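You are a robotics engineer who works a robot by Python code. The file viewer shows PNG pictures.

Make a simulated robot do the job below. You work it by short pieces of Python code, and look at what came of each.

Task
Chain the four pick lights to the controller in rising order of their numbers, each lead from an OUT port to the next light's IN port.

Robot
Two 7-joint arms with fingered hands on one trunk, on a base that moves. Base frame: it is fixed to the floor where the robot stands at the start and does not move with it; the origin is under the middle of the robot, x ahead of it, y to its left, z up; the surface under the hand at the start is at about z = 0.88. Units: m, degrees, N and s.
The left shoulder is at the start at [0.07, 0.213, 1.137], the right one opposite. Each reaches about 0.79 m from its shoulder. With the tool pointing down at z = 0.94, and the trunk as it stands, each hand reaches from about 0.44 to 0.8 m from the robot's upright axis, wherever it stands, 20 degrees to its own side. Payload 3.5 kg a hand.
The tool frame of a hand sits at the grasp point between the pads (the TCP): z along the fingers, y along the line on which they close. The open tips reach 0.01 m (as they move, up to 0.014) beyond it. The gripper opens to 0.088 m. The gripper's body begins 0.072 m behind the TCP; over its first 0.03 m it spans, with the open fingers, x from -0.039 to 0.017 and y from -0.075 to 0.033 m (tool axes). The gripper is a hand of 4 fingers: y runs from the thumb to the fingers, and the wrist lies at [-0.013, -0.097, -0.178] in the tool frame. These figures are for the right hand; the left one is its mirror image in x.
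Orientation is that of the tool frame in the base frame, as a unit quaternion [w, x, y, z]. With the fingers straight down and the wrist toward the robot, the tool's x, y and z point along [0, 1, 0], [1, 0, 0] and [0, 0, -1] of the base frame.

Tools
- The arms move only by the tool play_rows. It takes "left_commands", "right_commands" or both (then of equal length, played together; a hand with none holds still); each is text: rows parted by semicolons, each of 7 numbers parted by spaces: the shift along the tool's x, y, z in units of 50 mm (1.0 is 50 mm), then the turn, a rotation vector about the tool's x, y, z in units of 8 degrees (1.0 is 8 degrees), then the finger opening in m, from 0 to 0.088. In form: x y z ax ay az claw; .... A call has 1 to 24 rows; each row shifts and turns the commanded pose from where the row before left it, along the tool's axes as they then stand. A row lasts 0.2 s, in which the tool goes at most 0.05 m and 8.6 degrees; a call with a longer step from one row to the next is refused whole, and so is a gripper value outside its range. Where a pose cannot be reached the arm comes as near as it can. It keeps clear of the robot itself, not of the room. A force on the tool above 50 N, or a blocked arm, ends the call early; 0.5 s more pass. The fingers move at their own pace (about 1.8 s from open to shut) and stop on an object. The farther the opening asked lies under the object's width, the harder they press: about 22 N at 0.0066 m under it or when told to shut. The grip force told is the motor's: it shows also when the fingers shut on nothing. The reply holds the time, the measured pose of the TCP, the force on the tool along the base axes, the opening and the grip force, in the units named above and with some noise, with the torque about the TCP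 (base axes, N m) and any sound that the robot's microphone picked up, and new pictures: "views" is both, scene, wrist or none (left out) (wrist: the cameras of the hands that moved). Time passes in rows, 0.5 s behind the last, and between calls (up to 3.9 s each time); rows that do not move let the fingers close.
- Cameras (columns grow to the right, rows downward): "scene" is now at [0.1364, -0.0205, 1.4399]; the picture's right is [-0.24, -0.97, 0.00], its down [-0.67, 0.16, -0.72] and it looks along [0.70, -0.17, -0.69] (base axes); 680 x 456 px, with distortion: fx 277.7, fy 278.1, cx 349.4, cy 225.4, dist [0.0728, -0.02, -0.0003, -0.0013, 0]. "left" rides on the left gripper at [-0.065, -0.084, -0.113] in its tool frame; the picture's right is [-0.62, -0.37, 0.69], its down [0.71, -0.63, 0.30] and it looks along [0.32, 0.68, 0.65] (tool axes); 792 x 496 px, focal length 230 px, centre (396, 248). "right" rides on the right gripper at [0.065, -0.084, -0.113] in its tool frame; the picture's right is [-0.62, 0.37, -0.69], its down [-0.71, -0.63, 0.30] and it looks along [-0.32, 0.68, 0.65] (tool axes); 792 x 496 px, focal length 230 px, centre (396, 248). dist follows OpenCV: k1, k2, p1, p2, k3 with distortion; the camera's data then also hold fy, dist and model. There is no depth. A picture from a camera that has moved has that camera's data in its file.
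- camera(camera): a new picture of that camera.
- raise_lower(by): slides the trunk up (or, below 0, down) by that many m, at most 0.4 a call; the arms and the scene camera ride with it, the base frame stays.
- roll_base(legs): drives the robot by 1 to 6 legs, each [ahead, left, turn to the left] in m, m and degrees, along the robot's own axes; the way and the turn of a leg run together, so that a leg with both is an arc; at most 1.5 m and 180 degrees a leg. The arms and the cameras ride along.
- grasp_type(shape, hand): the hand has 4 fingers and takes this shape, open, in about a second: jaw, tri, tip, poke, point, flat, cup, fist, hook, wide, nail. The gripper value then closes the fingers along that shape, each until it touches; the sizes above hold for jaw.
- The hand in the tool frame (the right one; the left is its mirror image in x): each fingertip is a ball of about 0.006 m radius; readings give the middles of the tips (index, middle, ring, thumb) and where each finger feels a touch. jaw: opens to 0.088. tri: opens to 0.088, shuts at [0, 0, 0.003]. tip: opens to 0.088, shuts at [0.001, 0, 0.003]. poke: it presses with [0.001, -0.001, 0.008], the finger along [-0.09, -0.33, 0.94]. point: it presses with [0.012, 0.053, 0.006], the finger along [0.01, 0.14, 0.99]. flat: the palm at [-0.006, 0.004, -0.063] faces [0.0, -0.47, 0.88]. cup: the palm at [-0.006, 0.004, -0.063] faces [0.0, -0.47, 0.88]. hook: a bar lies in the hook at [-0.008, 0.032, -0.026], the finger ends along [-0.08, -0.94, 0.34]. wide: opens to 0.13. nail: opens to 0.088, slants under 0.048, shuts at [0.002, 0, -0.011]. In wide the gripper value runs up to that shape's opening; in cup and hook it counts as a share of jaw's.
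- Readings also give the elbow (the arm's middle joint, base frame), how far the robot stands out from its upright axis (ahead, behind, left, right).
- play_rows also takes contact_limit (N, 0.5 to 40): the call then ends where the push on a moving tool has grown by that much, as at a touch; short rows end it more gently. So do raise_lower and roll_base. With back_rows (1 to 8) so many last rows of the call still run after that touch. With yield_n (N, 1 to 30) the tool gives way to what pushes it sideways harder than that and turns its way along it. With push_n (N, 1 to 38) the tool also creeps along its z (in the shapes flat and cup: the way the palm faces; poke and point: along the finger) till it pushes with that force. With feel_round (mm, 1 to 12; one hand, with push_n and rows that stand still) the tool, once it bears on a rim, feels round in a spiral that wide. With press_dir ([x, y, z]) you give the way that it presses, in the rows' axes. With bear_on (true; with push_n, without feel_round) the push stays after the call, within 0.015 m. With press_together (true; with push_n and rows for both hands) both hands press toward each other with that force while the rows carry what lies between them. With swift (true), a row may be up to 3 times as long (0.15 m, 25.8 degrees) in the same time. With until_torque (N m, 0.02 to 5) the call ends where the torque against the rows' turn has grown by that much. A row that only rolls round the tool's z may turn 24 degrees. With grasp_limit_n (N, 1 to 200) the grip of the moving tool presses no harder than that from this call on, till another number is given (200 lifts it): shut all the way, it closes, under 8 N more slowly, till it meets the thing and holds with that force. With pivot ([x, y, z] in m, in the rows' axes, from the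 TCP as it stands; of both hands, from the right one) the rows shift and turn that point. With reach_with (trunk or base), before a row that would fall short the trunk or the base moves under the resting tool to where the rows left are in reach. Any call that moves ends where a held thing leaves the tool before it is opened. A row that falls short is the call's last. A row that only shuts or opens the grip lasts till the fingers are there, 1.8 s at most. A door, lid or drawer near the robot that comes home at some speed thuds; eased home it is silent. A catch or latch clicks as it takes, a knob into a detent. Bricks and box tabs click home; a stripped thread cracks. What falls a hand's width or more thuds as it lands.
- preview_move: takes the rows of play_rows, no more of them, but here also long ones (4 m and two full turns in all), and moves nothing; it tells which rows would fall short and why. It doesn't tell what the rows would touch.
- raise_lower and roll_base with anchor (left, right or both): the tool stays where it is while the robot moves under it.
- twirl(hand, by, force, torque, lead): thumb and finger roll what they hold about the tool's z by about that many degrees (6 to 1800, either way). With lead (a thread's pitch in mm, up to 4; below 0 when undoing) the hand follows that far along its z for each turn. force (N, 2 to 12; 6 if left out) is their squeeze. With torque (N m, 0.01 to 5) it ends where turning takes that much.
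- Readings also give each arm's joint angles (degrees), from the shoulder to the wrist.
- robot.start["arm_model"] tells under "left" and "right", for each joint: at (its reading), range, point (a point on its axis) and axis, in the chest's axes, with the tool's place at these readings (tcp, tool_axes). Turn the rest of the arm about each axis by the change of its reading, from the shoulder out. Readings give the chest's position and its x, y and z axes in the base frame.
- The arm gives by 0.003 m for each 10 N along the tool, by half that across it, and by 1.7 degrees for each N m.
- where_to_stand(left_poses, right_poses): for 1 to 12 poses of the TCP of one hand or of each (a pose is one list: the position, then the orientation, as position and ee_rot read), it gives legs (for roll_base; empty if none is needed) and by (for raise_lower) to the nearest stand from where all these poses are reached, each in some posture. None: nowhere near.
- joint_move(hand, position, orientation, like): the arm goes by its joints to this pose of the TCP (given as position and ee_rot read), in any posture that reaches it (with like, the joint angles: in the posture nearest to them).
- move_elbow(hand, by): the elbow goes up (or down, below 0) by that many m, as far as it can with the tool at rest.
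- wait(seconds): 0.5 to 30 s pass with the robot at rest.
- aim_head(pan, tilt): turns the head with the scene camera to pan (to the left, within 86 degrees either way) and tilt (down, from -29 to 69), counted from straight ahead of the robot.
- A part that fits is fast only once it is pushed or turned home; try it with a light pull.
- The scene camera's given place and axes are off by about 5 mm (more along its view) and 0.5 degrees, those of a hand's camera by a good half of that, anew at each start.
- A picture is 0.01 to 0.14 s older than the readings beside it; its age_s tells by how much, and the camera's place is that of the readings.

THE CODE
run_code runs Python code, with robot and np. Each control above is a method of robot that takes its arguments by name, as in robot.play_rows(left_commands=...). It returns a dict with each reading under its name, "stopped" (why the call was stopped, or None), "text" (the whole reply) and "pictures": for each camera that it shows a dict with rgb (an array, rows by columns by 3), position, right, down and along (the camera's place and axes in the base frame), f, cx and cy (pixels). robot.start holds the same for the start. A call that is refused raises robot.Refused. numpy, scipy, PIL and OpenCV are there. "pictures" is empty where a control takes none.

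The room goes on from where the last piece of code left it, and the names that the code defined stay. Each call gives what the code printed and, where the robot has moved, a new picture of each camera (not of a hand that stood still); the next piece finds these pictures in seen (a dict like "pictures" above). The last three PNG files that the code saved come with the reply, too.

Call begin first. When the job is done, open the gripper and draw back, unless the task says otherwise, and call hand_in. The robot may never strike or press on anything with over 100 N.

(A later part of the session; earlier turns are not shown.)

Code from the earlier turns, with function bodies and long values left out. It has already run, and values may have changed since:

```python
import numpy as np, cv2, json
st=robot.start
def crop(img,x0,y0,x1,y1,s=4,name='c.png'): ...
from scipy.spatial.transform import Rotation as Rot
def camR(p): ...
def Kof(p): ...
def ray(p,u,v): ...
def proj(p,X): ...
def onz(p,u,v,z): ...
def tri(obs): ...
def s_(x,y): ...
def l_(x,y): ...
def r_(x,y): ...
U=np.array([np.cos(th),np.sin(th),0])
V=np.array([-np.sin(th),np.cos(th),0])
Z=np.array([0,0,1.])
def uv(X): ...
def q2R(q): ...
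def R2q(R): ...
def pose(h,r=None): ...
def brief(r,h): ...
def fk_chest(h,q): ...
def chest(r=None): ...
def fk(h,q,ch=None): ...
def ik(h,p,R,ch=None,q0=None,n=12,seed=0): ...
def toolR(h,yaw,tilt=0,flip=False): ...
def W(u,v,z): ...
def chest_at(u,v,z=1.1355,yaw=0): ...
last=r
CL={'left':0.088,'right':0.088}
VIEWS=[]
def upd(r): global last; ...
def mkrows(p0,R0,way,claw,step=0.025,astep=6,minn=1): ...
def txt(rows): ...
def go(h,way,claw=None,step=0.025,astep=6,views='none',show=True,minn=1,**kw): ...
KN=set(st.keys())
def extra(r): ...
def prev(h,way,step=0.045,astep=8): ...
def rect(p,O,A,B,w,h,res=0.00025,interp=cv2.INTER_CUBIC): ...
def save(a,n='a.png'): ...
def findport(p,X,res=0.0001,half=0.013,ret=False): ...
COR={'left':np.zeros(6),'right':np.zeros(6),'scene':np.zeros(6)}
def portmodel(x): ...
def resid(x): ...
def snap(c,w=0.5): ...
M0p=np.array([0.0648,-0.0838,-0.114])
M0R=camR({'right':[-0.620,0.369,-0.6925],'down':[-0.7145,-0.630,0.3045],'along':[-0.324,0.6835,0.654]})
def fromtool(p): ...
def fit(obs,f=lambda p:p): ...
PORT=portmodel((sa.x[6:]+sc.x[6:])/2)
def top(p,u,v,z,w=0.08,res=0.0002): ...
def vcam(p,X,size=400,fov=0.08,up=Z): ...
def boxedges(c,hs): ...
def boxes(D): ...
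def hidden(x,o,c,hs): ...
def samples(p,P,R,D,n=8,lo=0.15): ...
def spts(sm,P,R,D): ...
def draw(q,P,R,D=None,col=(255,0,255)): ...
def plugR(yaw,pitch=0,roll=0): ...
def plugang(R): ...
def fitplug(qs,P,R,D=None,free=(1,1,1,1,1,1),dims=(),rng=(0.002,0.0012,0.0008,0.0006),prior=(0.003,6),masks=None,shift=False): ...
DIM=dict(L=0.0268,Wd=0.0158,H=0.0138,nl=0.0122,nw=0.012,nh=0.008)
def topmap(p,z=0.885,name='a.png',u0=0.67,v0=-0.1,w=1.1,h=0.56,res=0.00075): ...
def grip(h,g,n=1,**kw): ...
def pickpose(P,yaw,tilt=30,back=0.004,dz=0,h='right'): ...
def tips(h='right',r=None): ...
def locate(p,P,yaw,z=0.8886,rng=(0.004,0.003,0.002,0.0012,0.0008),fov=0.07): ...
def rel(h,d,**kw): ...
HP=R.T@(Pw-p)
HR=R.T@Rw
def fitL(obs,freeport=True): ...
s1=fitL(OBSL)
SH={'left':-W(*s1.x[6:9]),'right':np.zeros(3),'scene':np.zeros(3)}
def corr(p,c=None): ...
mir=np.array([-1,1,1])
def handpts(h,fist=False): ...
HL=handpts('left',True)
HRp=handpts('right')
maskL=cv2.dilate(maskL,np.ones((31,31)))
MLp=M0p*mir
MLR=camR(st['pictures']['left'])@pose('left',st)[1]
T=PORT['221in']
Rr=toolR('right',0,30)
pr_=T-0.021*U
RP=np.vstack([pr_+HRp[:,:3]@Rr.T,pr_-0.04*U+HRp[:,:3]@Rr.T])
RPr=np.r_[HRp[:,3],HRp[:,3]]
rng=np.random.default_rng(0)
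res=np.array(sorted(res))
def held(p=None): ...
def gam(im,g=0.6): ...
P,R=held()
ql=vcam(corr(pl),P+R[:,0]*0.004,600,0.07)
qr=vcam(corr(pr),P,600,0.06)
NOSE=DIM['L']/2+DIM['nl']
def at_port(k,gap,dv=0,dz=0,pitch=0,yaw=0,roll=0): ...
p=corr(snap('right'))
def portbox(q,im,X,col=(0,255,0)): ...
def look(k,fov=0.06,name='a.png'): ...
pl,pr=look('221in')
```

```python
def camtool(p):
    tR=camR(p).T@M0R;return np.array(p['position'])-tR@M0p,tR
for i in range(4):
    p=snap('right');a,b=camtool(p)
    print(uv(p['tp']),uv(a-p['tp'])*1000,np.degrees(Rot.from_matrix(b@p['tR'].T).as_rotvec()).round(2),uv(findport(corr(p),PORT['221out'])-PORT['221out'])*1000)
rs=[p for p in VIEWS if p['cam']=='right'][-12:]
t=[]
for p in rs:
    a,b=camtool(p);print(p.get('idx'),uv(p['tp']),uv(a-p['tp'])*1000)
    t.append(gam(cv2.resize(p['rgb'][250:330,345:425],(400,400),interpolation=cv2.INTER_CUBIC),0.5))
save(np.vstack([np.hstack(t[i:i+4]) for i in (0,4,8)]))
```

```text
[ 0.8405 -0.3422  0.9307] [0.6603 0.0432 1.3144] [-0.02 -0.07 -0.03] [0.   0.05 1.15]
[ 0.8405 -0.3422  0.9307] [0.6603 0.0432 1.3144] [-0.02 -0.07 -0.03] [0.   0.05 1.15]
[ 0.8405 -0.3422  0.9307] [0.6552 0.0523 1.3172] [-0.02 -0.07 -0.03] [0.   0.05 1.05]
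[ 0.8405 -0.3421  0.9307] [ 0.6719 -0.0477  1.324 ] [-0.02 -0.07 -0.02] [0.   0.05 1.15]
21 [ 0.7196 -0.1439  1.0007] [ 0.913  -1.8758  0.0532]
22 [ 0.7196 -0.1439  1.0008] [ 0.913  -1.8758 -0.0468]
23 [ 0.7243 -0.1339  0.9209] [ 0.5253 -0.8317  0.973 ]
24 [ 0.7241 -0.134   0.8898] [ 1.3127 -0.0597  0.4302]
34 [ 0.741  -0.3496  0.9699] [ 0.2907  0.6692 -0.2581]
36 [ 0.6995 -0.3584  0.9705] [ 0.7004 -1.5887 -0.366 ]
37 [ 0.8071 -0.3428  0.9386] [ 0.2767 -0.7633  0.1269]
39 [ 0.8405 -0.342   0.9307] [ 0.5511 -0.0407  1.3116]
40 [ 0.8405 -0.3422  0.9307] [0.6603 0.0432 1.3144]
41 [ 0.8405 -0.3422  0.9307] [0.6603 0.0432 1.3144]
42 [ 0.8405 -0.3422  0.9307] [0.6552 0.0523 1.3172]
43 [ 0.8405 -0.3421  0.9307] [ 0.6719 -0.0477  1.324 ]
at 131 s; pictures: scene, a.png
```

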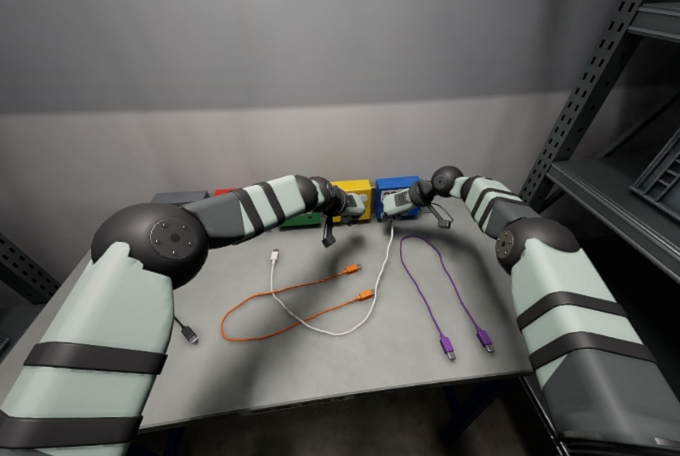

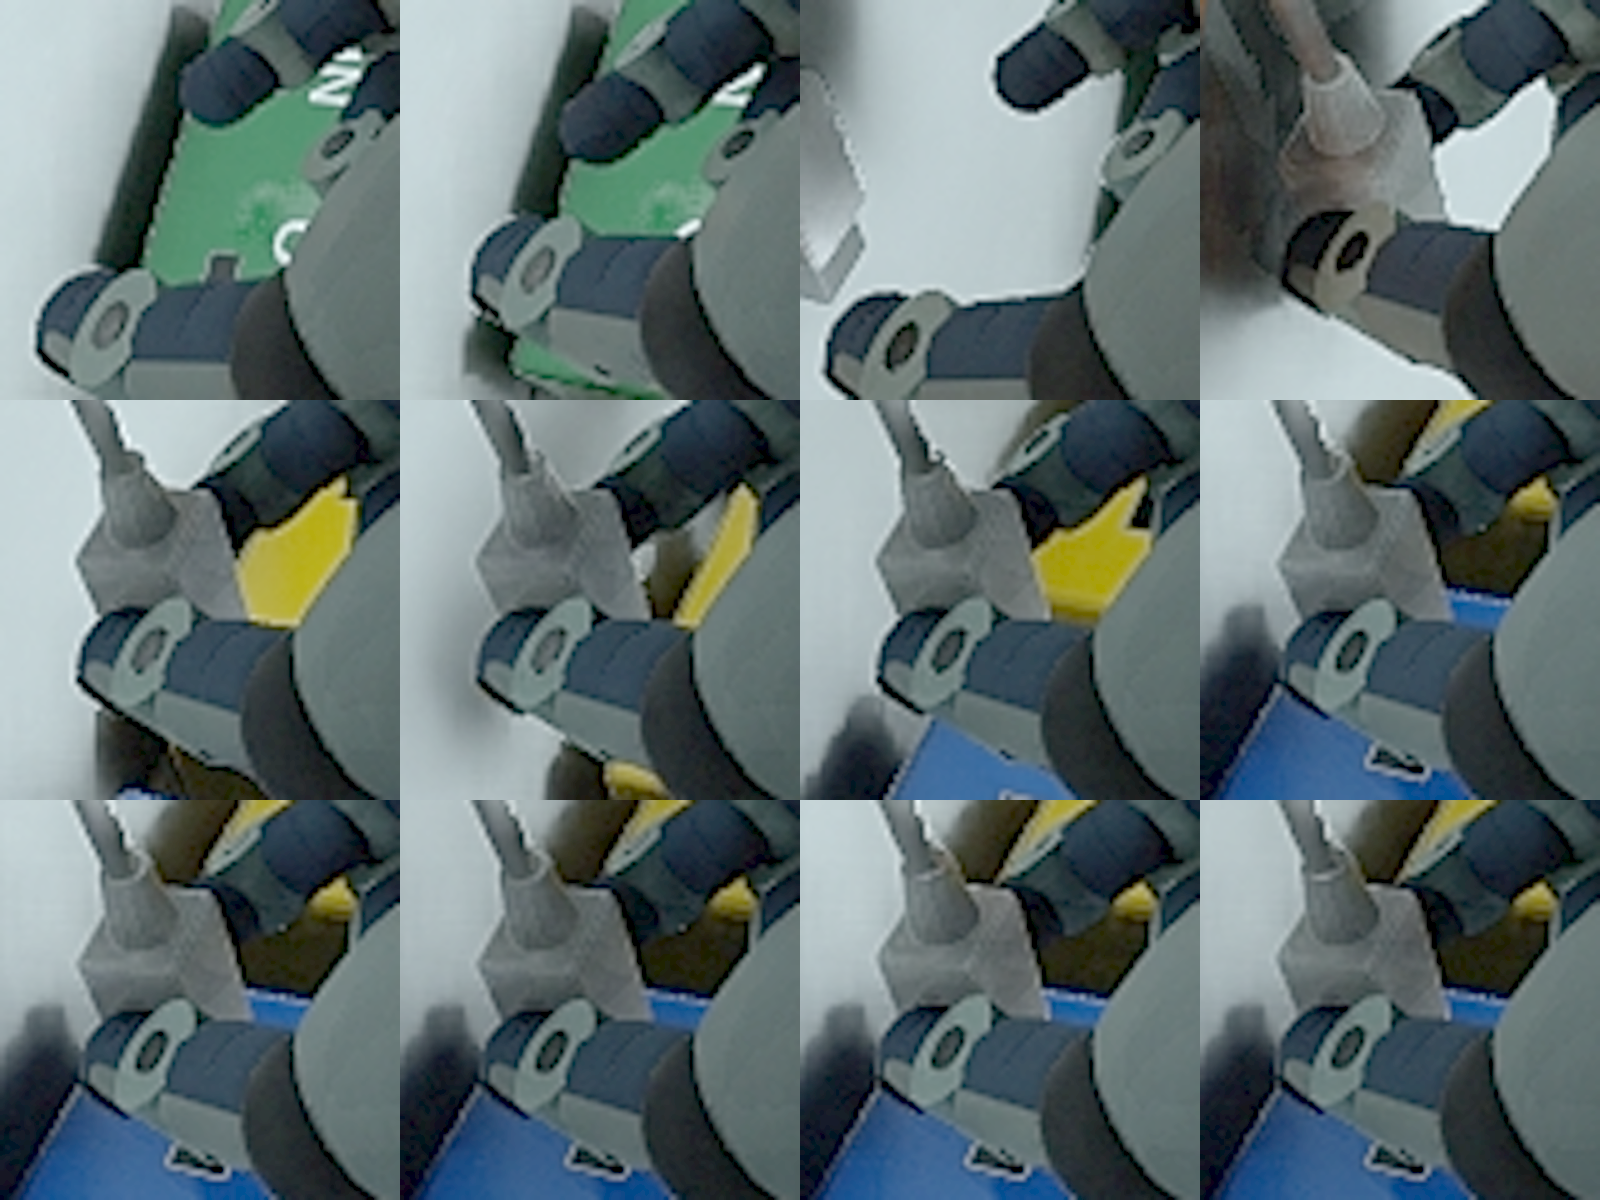

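```python
thumbpoly=np.array([(359,298),(364,291),(383,288),(386,293),(402,294),(405,280),(420,262),(470,240),(480,340),(400,340),(375,320),(361,311)],float)
def rmask(q,p,poly=thumbpoly):
    pts_=[]
    for x,y in poly:
        o,d=ray(p,x,y);pts_.append(proj(q,o+d*0.15))
    m=np.zeros(q['rgb'].shape[:2],np.uint8);cv2.fillPoly(m,[np.array(pts_).round().astype(np.int32)],1);return m>0
def lmask(q,tp,tR):
    m=np.zeros(q['rgb'].shape[:2],np.uint8)
    a=tp+tR@np.array([0.0005,0.0125,0.003]);b=tp+tR@np.array([0.002,0.028,-0.035])
    rad=int(0.0085*q['f']/np.linalg.norm(a-q['position']))
    cv2.line(m,tuple(int(x) for x in proj(q,a)),tuple(int(x) for x in proj(q,b)),1,2*rad);return m>0
def inhand(pl,pr,HP0,HR0,ytouch=None,name='a.png',rng=(0.0025,0.0018,0.0012,0.0008)):
    tp,tR=camtool(pr);P,R=tp+tR@HP0,tR@HR0
    cl,cr=corr(pl),corr(pr)
    ql=vcam(cl,P+R[:,0]*0.004,500,0.06);qr=vcam(cr,P,500,0.06)
    ml=lmask(ql,tp,tR);mr=rmask(qr,cr)
    # orientation and rough place from the left view (sideways fixed)
    Pl,Rl,_=fitplug([ql],P,R,free=(1,1,1,1,1,1),rng=rng,prior=(0.002,2.5),masks=[ml])
    # place from the right view with orientation held
    P2=P.copy()
    for rr in rng:
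        P2,_,_=fitplug([qr],P2,Rl,free=(1,1,1,0,0,0),rng=(rr,),prior=(0.002,3),masks=[mr])
        y=(tR.T@(P2-tp))[1];y0=HP0[1] if ytouch is None else ytouch
        d=P2-cr['position'];d/=np.linalg.norm(d);P2=P2+d*(y0-y)/(d@tR[:,1])
    print('before',HP0*1000,plugang(R),'\nleft fit',tR.T@(Pl-tp)*1000,plugang(Rl),'\nright fit',tR.T@(P2-tp)*1000)
    ql['rgb']=gam(ql['rgb']);qr['rgb']=gam(qr['rgb'],0.5)
    save(np.vstack([np.hstack([ql['rgb'],draw(ql,P,R),draw(ql,Pl,Rl)]),np.hstack([qr['rgb'],draw(qr,P,R),draw(qr,P2,Rl)])]),name)
    return tR.T@(P2-tp),tR.T@Rl,tR.T@(Pl-tp)
HPc,HRc,HPl=inhand(VIEWS[35],VIEWS[36],HP,HR,ytouch=-0.0003)
```

```text
before [-2.0837 -0.7257  2.5776] [-0.1145  0.2563 -0.2184] 
left fit [-1.1425  2.0914  1.2127] [-0.6929  0.0965  1.345 ] 
right fit [-0.5583 -0.3     1.3305]
at 131 s; pictures: a.png
```

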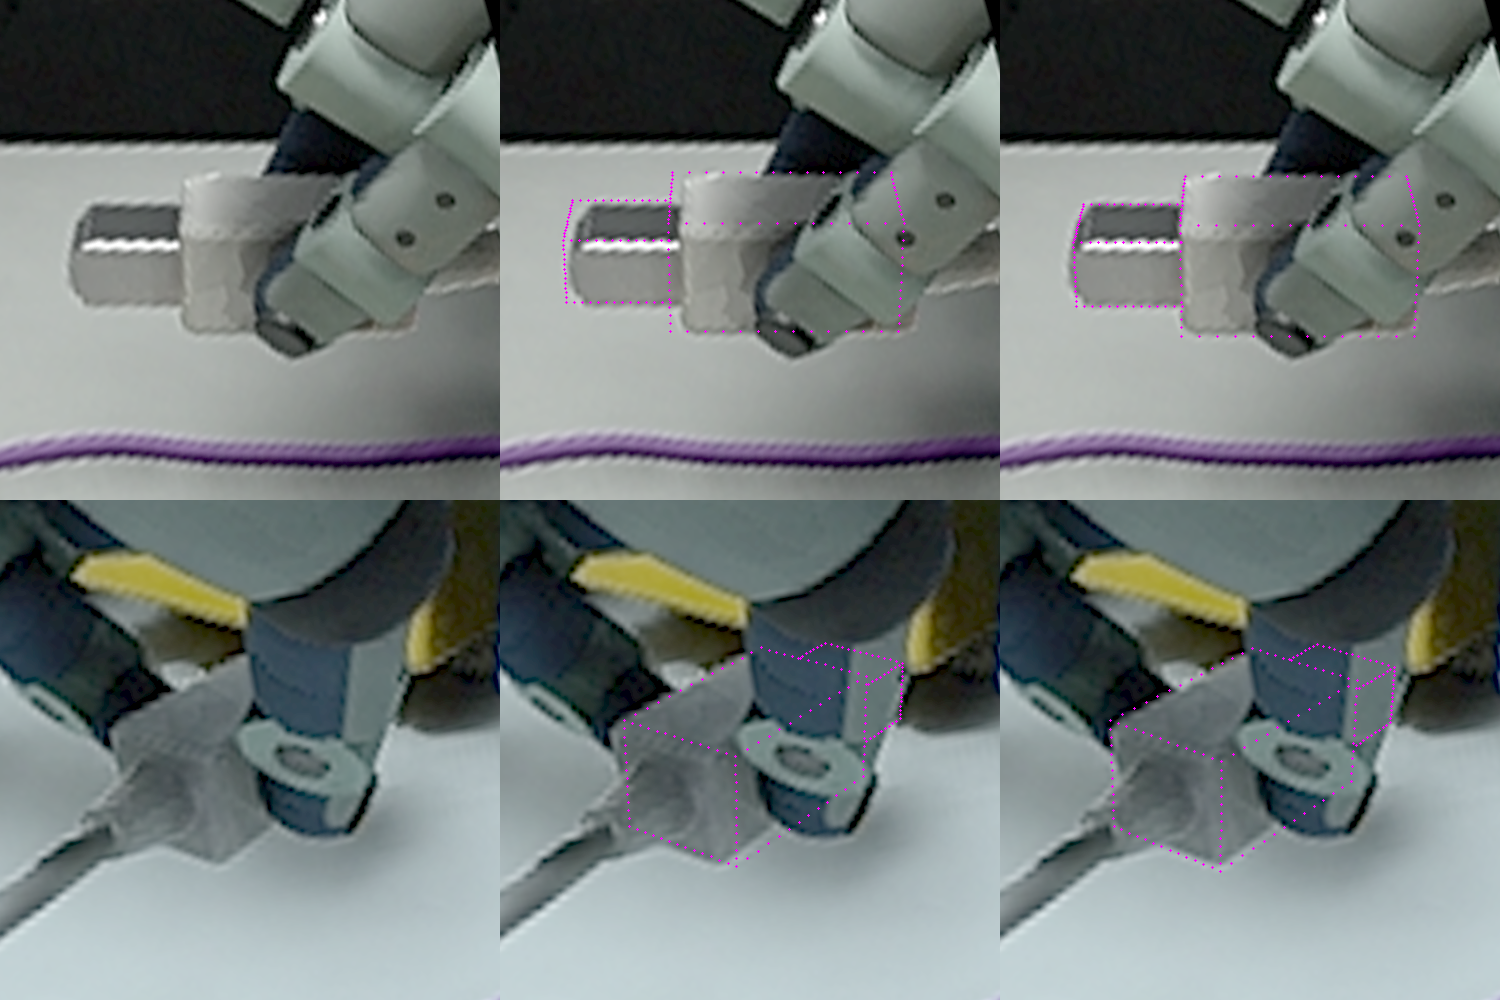

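```python
HP,HR=HPc,HRc
def held(p=None):
    tp,tR=camtool(p) if p else pose('right')
    return tp+tR@HP,tR@HR
def offs(k,refs,p=None):
    p=p or snap('right');c=corr(p)
    d=np.mean([findport(c,PORT[j])-PORT[j] for j in refs],0) if refs else np.zeros(3)
    P,R=held(p);e=uv(P+R[:,0]*NOSE-(PORT[k]+d))
    P2,R2=held();e2=uv(P2+R2[:,0]*NOSE-PORT[k])
    print('nose-port mm: picture',(e*1000).round(2),'reading',(e2*1000).round(2),'port shift',(uv(d)*1000).round(2),'ang',plugang(R).round(2));return e
def fstr(r,h='right'): return uv(np.array(r[h+'_ft_force'])).round(1)
def push(d,step=0.001,h='right',still=0,**kw):
    p,R=pose(h);rows=mkrows(p,R,[(p+W(*d),R)],CL[h],step)+[np.r_[np.zeros(6),CL[h]]]*still
    r=upd(robot.play_rows(**{h+'_commands':txt(rows)},views='none',**kw))
    P,Rp=held()
    print('moved',(uv(pose(h)[0]-p)*1000).round(1),'nose',uv(P+Rp[:,0]*NOSE),'F',fstr(r,h),'T',r[h+'_ft_torque'],'gap',r[h+'_finger_gap'],(r['stopped'] or '')[:60])
    for ln in r['text'].split('\n'):
        key=ln.split(':')[0]
        if key not in KN and 'joints allow' not in ln and not ln.startswith('stopped in') and not ln.startswith('left_mean'): print('   >>',ln)
    return r
e=offs('221in',['221out'])
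push((0.002,-e[1],-e[2]))
e=offs('221in',['221out'])
```

```text
nose-port mm: picture [-7.46 -0.55  1.02] reading [-8.12 -0.54  0.82] port shift [0.   0.05 1.15] ang [-0.8  -0.26  1.53]
moved [3.1 1.1 1.3] nose [ 0.8703 -0.3418  0.931 ] F [-0.9  0.4  0. ] T [-0.02, -0.05, 0.0] gap 0.0101 
   >> right_touch: [[0.0008, 0.0081, 0.0024], -, -, [0.0009, -0.0073, 0.002]]
nose-port mm: picture [-5.86  0.21  0.57] reading [-5.14  0.63  1.92] port shift [-0.    0.35 -0.35] ang [-0.63 -0.25  1.54]
at 133 s; pictures: scene
```

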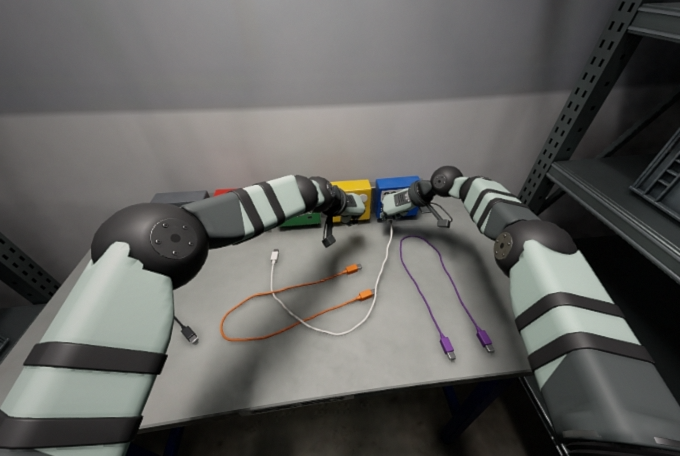

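```python
if abs(e[1])>0.0006 or abs(e[2])>0.0006:
    push((0,-e[1],-e[2]));e=offs('221in',['221out'])
r=push((0.016,0,0),step=0.001,contact_limit=4)
e=offs('221in',['221out'])
```

```text
moved [ 8.5 -0.3 -2.5] nose [ 0.8787 -0.342   0.9283] F [-2.4 -1.1 -0.8] T [0.03, 0.02, 0.01] gap 0.0101 stopped in row 11 (right hand): the force on the tool change
   >> right_touch: [[0.0013, 0.008, 0.0024], -, -, [0.0017, -0.0084, 0.0019]]
nose-port mm: picture [ 4.57 -0.17 -0.92] reading [ 3.18  0.14 -0.48] port shift [-0.   -0.05  0.85] ang [-0.77 -0.26  1.56]
at 136 s; pictures: scene, right
```

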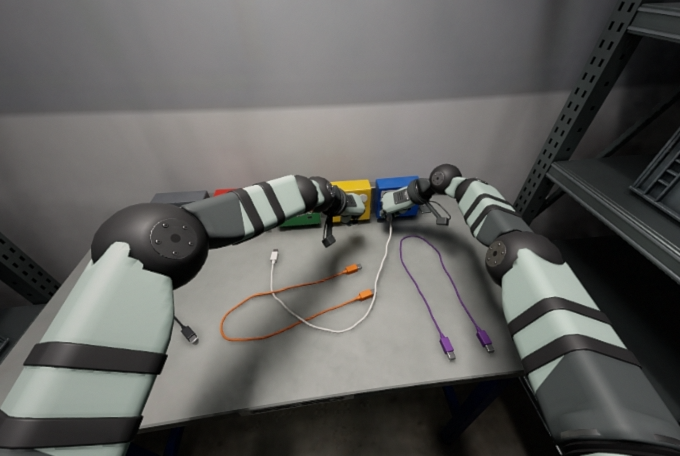

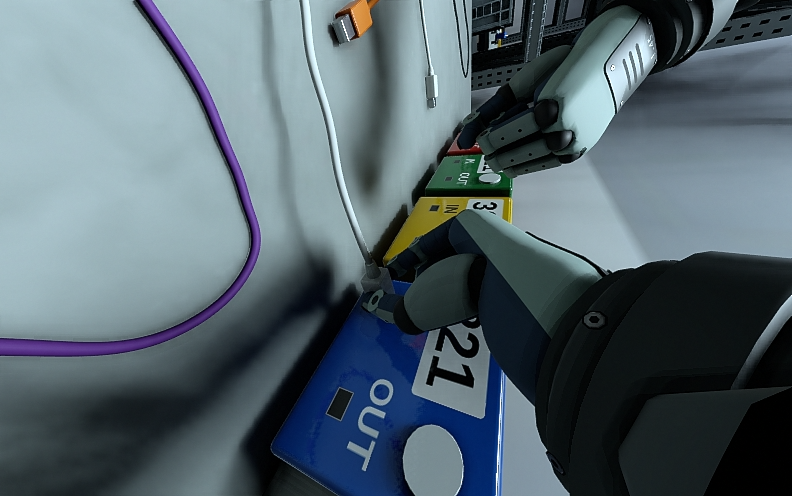

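```python
print(last['right_joint angles'])
r=push((0.011,0,0),step=0.001,contact_limit=10)
e=offs('221in',['221out'])
def look(k,fov=0.06,name='a.png'):
    pl=snap('left');pr=snap('right',0);P,R=held(pr);rows=[]
    for p in (pl,pr):
        q=vcam(corr(p),PORT[k]-0.012*U,600,fov);q['rgb']=gam(q['rgb'],0.6)
        rows.append(np.hstack([q['rgb'],portbox(q,draw(q,P,R),PORT[k])]))
    save(np.vstack(rows),name)
    return pl,pr
pl,pr=look('221in')
```

```text
[94.7, 15.6, 18.1, 22.4, -40.0, -49.7, -80.8]
moved [4.4 1.  1.3] nose [ 0.8829 -0.3409  0.9295] F [-6.8 -0.3  0.5] T [0.01, -0.01, -0.04] gap 0.0095 stopped in row 11 (right hand): the force on the tool change
   >> right_touch: [[0.0014, 0.0079, 0.0036], -, -, [0.002, -0.0064, 0.002]]
nose-port mm: picture [ 8.45 -0.01 -0.08] reading [7.58 1.35 0.5 ] port shift [ 0.   -0.85 -0.85] ang [-0.49 -0.86  1.62]
at 140 s; pictures: scene, right, a.png
```

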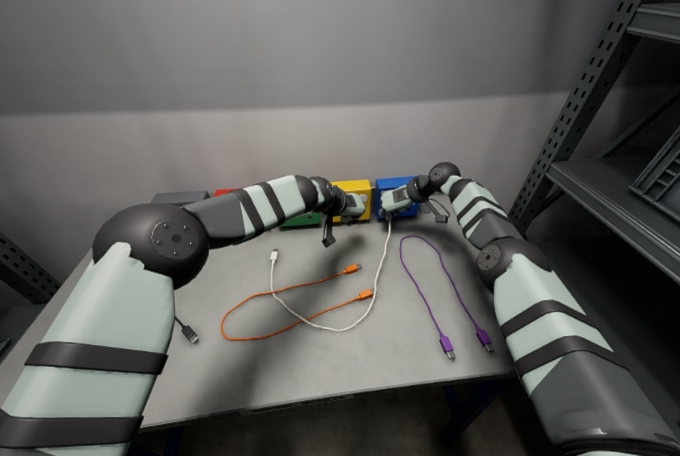

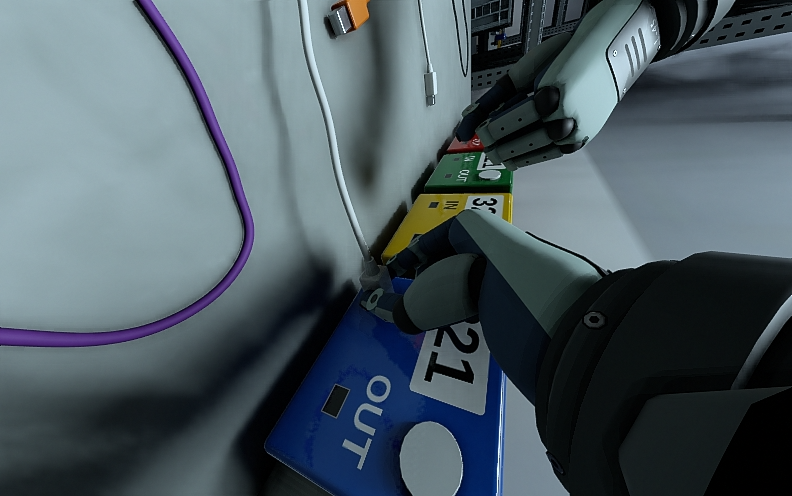

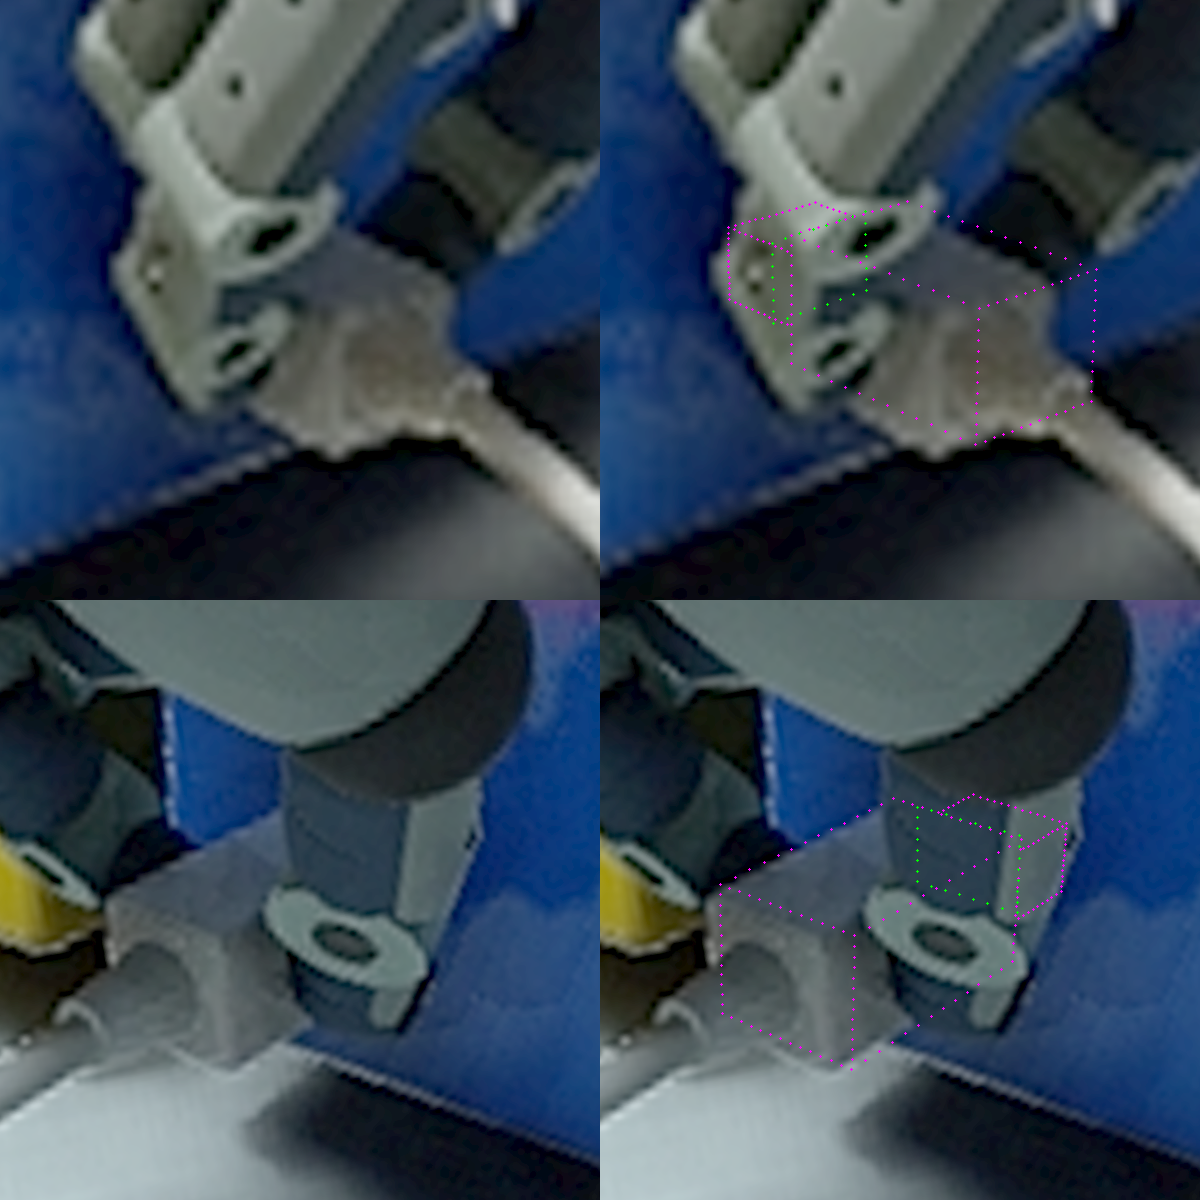

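```python
print(last['right_fingertips'],last['right_joint angles'],last.get('right_mean force'))
r=push((-0.003,0,0),step=0.001,still=3)
print(last['right_fingertips'],last['right_joint angles'])
e=offs('221in',['221out'])
pl,pr=look('221in')
```

```text
[[0.0008, 0.0107, 0.0029], [-0.0074, -0.0019, -0.0484], [-0.0201, -0.0044, -0.0563], [0.0021, -0.0111, 0.0017]] [91.5, 14.6, 28.0, 16.7, -29.9, -57.3, -89.9] [-7.27, 0.29, 0.45]
moved [ 0.2 -1.5 -0.4] nose [ 0.8831 -0.3425  0.929 ] F [-2.5 -2.   0. ] T [0.02, -0.06, -0.06] gap 0.0091 
   >> right_mean force: [-2.78, -1.58, -0.33]
   >> right_touch: [[0.0008, 0.0086, 0.0028], -, -, [0.0001, -0.0079, 0.0015]]
[[0.0008, 0.0107, 0.0029], [-0.0074, -0.0019, -0.0484], [-0.0201, -0.0044, -0.0563], [0.0008, -0.0108, 0.0025]] [92.5, 15.1, 24.3, 18.6, -34.2, -54.7, -85.8]
nose-port mm: picture [ 8.52  0.03 -1.18] reading [ 7.77 -0.2   0.16] port shift [0.   0.25 0.55] ang [-0.61 -0.7   1.5 ]
at 142 s; pictures: scene, a.png
```

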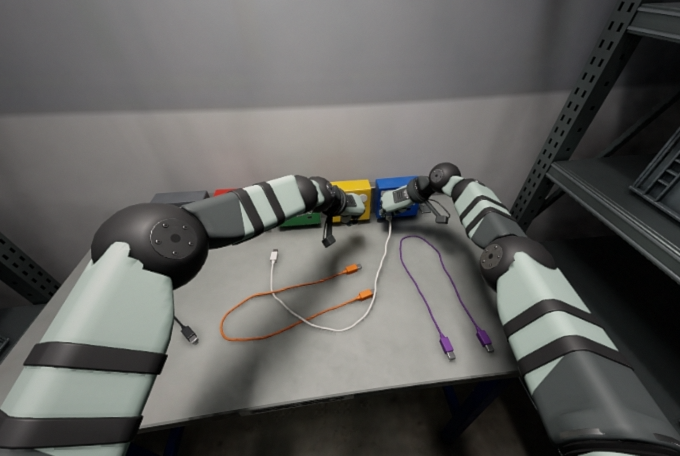

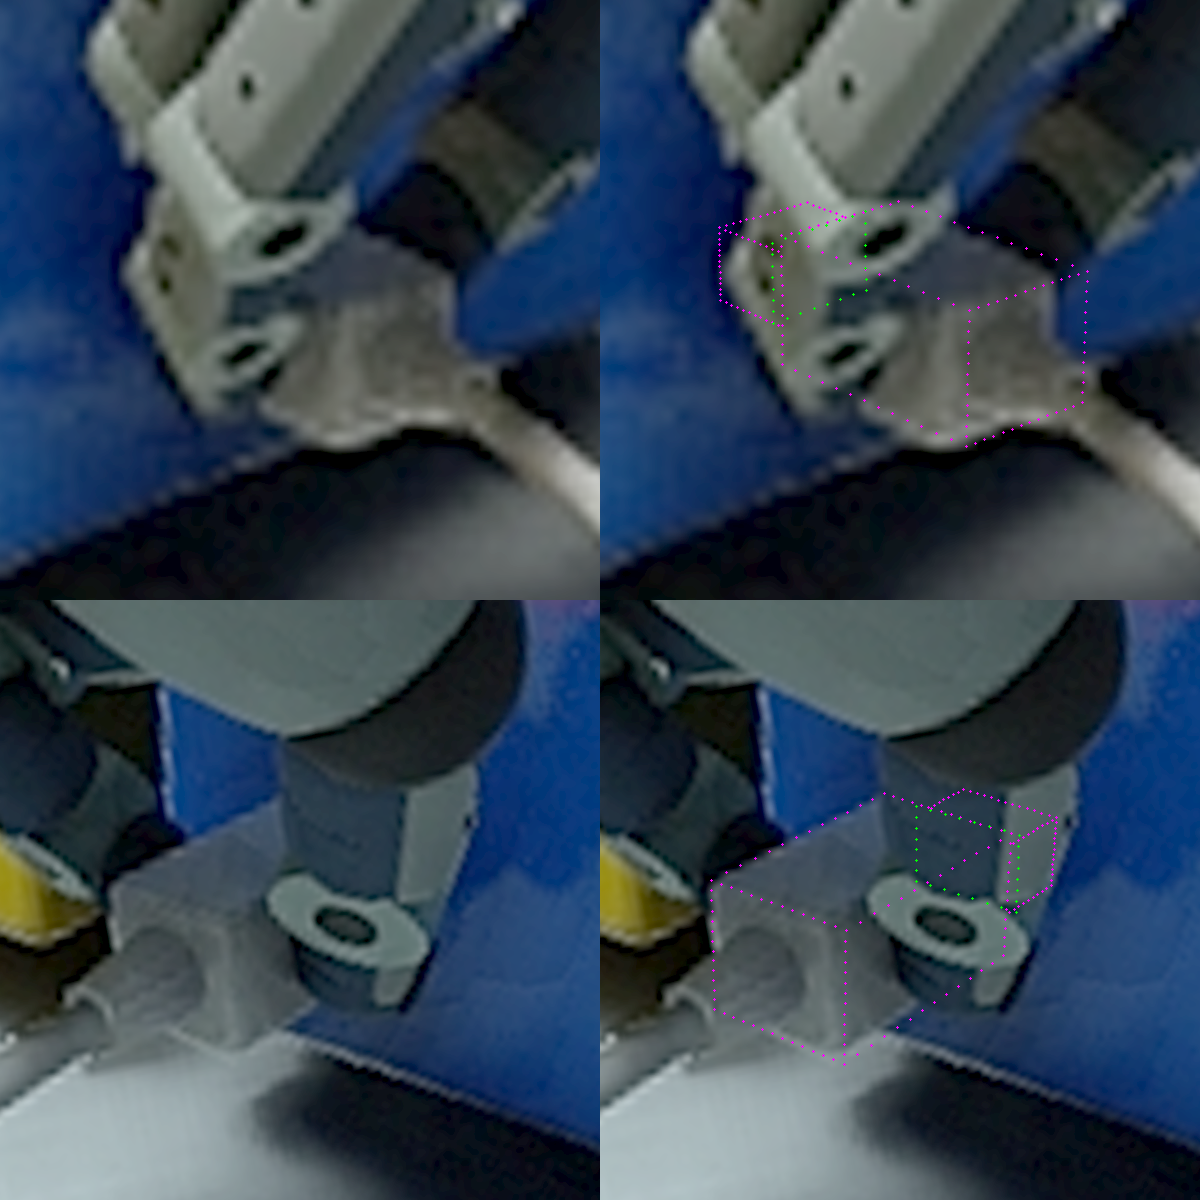

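```python
for i in range(5):
    r=push((-0.0015,0,0),step=0.0015,still=3)
    if r['right_mean force'][0]>4: break
e=offs('221in',['221out'])
pl,pr=look('221in')
```

```text
moved [-2.   1.1  0.3] nose [ 0.8811 -0.3415  0.9294] F [ 0.6 -2.2  0.8] T [0.05, -0.02, -0.06] gap 0.009 
   >> right_mean force: [-0.38, -1.87, 0.27]
   >> right_touch: [[0.0006, 0.0074, 0.0026], -, -, [-0.0013, -0.0087, 0.002]]
moved [-0.5  0.2  0. ] nose [ 0.8805 -0.3413  0.9294] F [ 3.8 -2.5 -0.1] T [0.06, 0.02, -0.05] gap 0.0092 
   >> right_mean force: [2.79, -2.78, 0.17]
   >> right_touch: [[0.0001, 0.008, 0.0029], -, -, [-0.0009, -0.0081, 0.002]]
moved [-0.8 -0.8 -0.1] nose [ 0.8797 -0.3422  0.9293] F [ 5.1 -2.   0.8] T [0.01, -0.01, -0.08] gap 0.0092 
   >> right_mean force: [5.33, -2.61, -0.65]
   >> right_touch: [[-0.0009, 0.008, 0.0029], -, -, [-0.0012, -0.0082, 0.0031]]
nose-port mm: picture [ 6.54 -0.57 -0.99] reading [4.38 0.15 0.47] port shift [0.   0.65 0.75] ang [-0.91 -0.5   1.72]
at 146 s; pictures: scene, a.png
```

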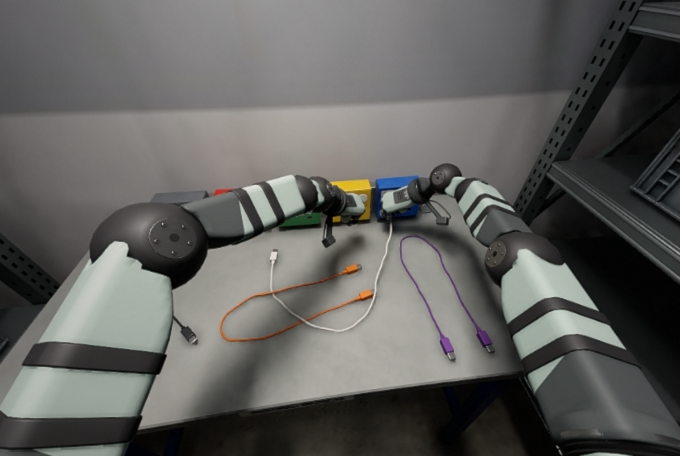

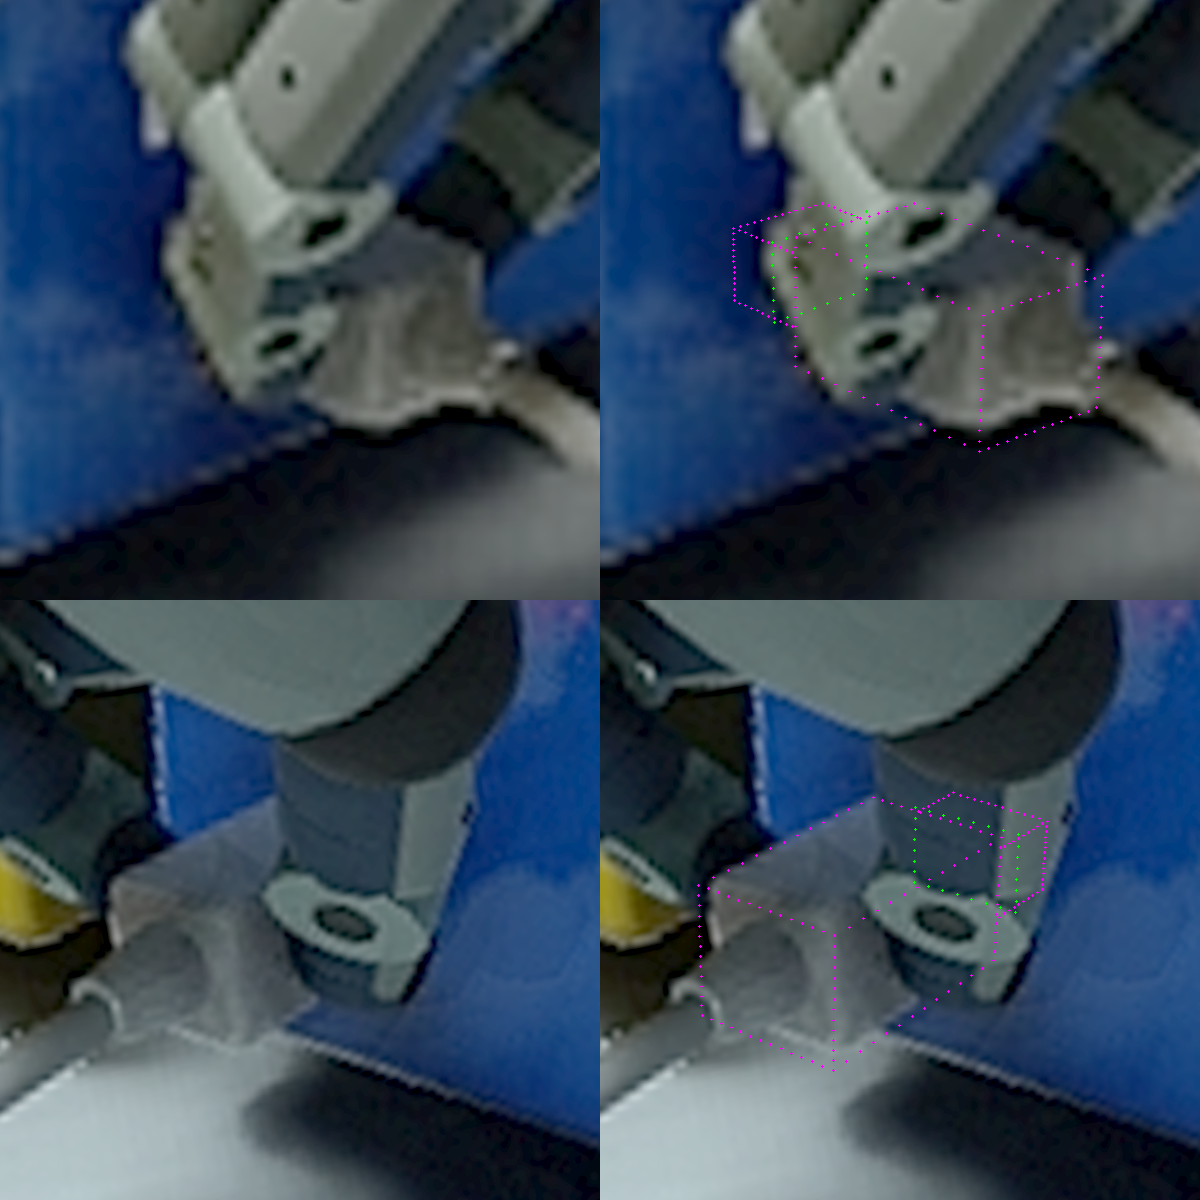

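```python
r=push((0.003,-0.001,0),step=0.001,still=3)
r=grip('right',0.032,2);brief(r,'right');extra(r)
push((-0.012,0,0.035),step=0.008)
pr=snap('right');pl=snap('left',0)
def seated(k,ps,depth=0.008,fit=True,name='a.png',fov=0.06):
    R=plugR(0);P=PORT[k]+(depth-NOSE)*U;qs=[vcam(corr(p),PORT[k]-0.012*U,600,fov) for p in ps]
    for q in qs:q['rgb']=gam(q['rgb'],0.6)
    save(np.vstack([np.hstack([q['rgb'],portbox(q,draw(q,P,R),PORT[k])]) for q in qs]),name)
seated('221in',[pl,pr])
```

```text
moved [1.3 0.1 0.4] nose [ 0.881  -0.342   0.9296] F [ 0.8 -1.1 -0.3] T [-0.03, -0.01, -0.03] gap 0.0092 
   >> right_mean force: [1.07, -0.88, 0.43]
   >> right_touch: [[-0.0003, 0.0086, 0.0031], -, -, [-0.0003, -0.0074, 0.0023]]
right uv [ 0.8542 -0.3413  0.9307] F(uv) [ 0.1  0.6 -0.5] T [0.01, -0.01, 0.0] gap 0.0319 gf 0.0 stop None t 149.7
   >> left_mean force: [0.09, -0.1, 0.33]
   >> right_mean force: [0.19, -0.24, 0.3]
   >> right joints allow a turn about the tool's z of: [150.0, 0.0]
moved [-13.   -0.7  33.9] nose [ 0.8679 -0.3426  0.9634] F [0.4 1.3 0.6] T [0.01, 0.02, -0.01] gap 0.0319
at 152 s; pictures: scene, right, a.png
```

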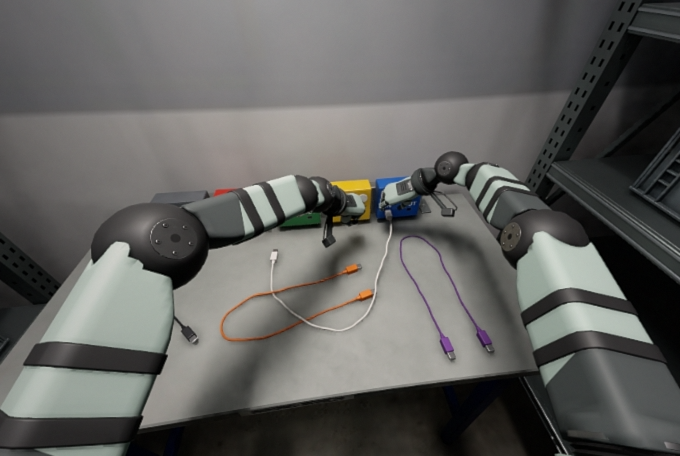

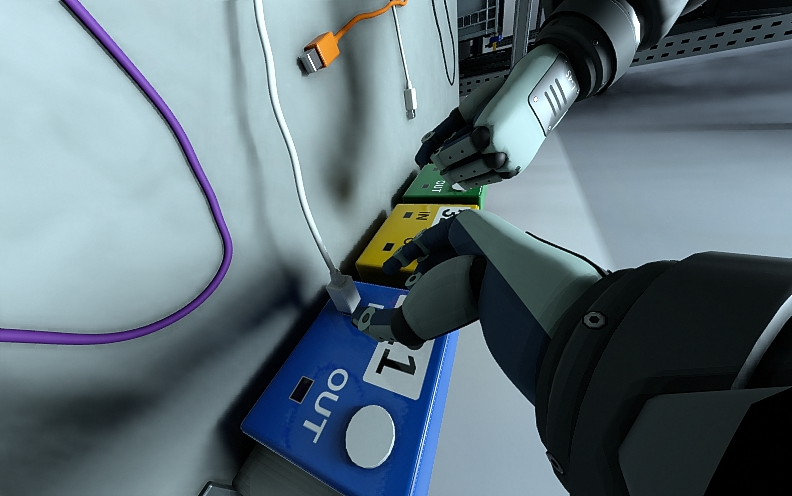

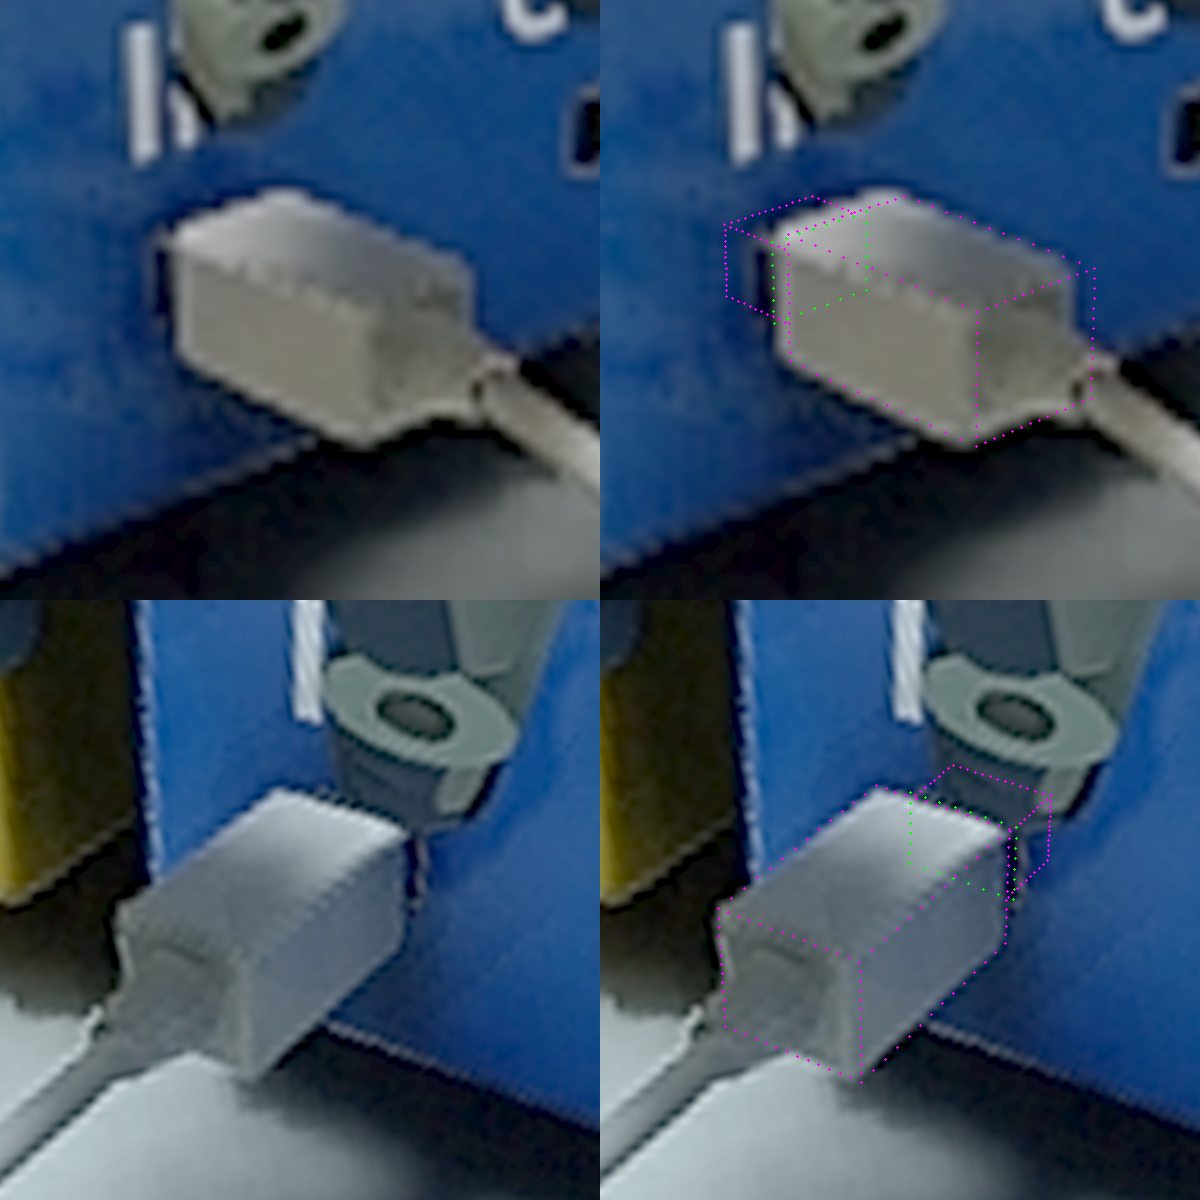

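```python
go('right',(W(0.72,-0.36,1.0),toolR('right',0,30)),show=False)
go('left',(W(0.68,-0.12,1.0),toolR('left',18,30)),show=False)
r=upd(robot.roll_base(legs=[[0.07,0,0]]));print(r['stopped'],r['robot x, y, heading'],uv(np.array(r['chest position'])));extra(r)
go('right',(W(0.825,-0.36,0.975),toolR('right',15,15)),step=0.012)
pr=snap('right')
def depthfit(k,ps,refs=None,d0=0.008,show=True):
    R=plugR(0);P=PORT[k]+(d0-NOSE)*U;qs=[]
    for p in ps:
        p=dict(p)
        if refs:
            p['sh']=-np.mean([findport(corr(p),PORT[j])-PORT[j] for j in refs],0)
        qs.append(vcam(corr(p),PORT[k]-0.012*U,500,0.06))
    best=P
    D=dict(DIM);D['nl']=0.001
    for rr in (0.003,0.002,0.0012,0.0008):
        best,R2,_=fitplug(qs,best,R,D=D,free=(1,1,1,0,0,0),rng=(rr,),prior=(0.003,2))
        if len(qs)==1:
            d=best-qs[0]['position'];d/=np.linalg.norm(d);e=uv(best-PORT[k]);du=uv(d);t=-(e[1]*du[1]+e[2]*du[2])/(du[1]**2+du[2]**2);best=best+d*t
    e=uv(best+NOSE*U-PORT[k])*1000;print(k,'nose depth, dv, dz (mm)',e.round(1))
    ims=[]
    for q in qs: q['rgb']=gam(q['rgb']);ims+=[q['rgb'],portbox(q,draw(q,best,R,D),PORT[k])]
    return np.hstack(ims)
save(depthfit('221in',[pr],['221out']))
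```

```text
None [0.1821, -0.1724, -7.1] [ 0.2058 -0.1494  1.1354]
right uv [ 0.8262 -0.3625  0.9761] F(uv) [-0.1  0.1 -0.1] T [-0.03, 0.04, 0.04] gap 0.0319 gf 0.1 stop None t 159.4
   err mm [ 1.2374 -2.5091  1.1   ] deg [ 0.02 -0.2  -0.13] q [104.3, 22.0, 17.5, 32.3, -60.2, -70.9, -67.9]
   >> right joints allow a turn about the tool's z of: [150.0, -30.0]
221in nose depth, dv, dz (mm) [6.  0.1 0.1]
at 160 s; pictures: scene, right, left, a.png
```

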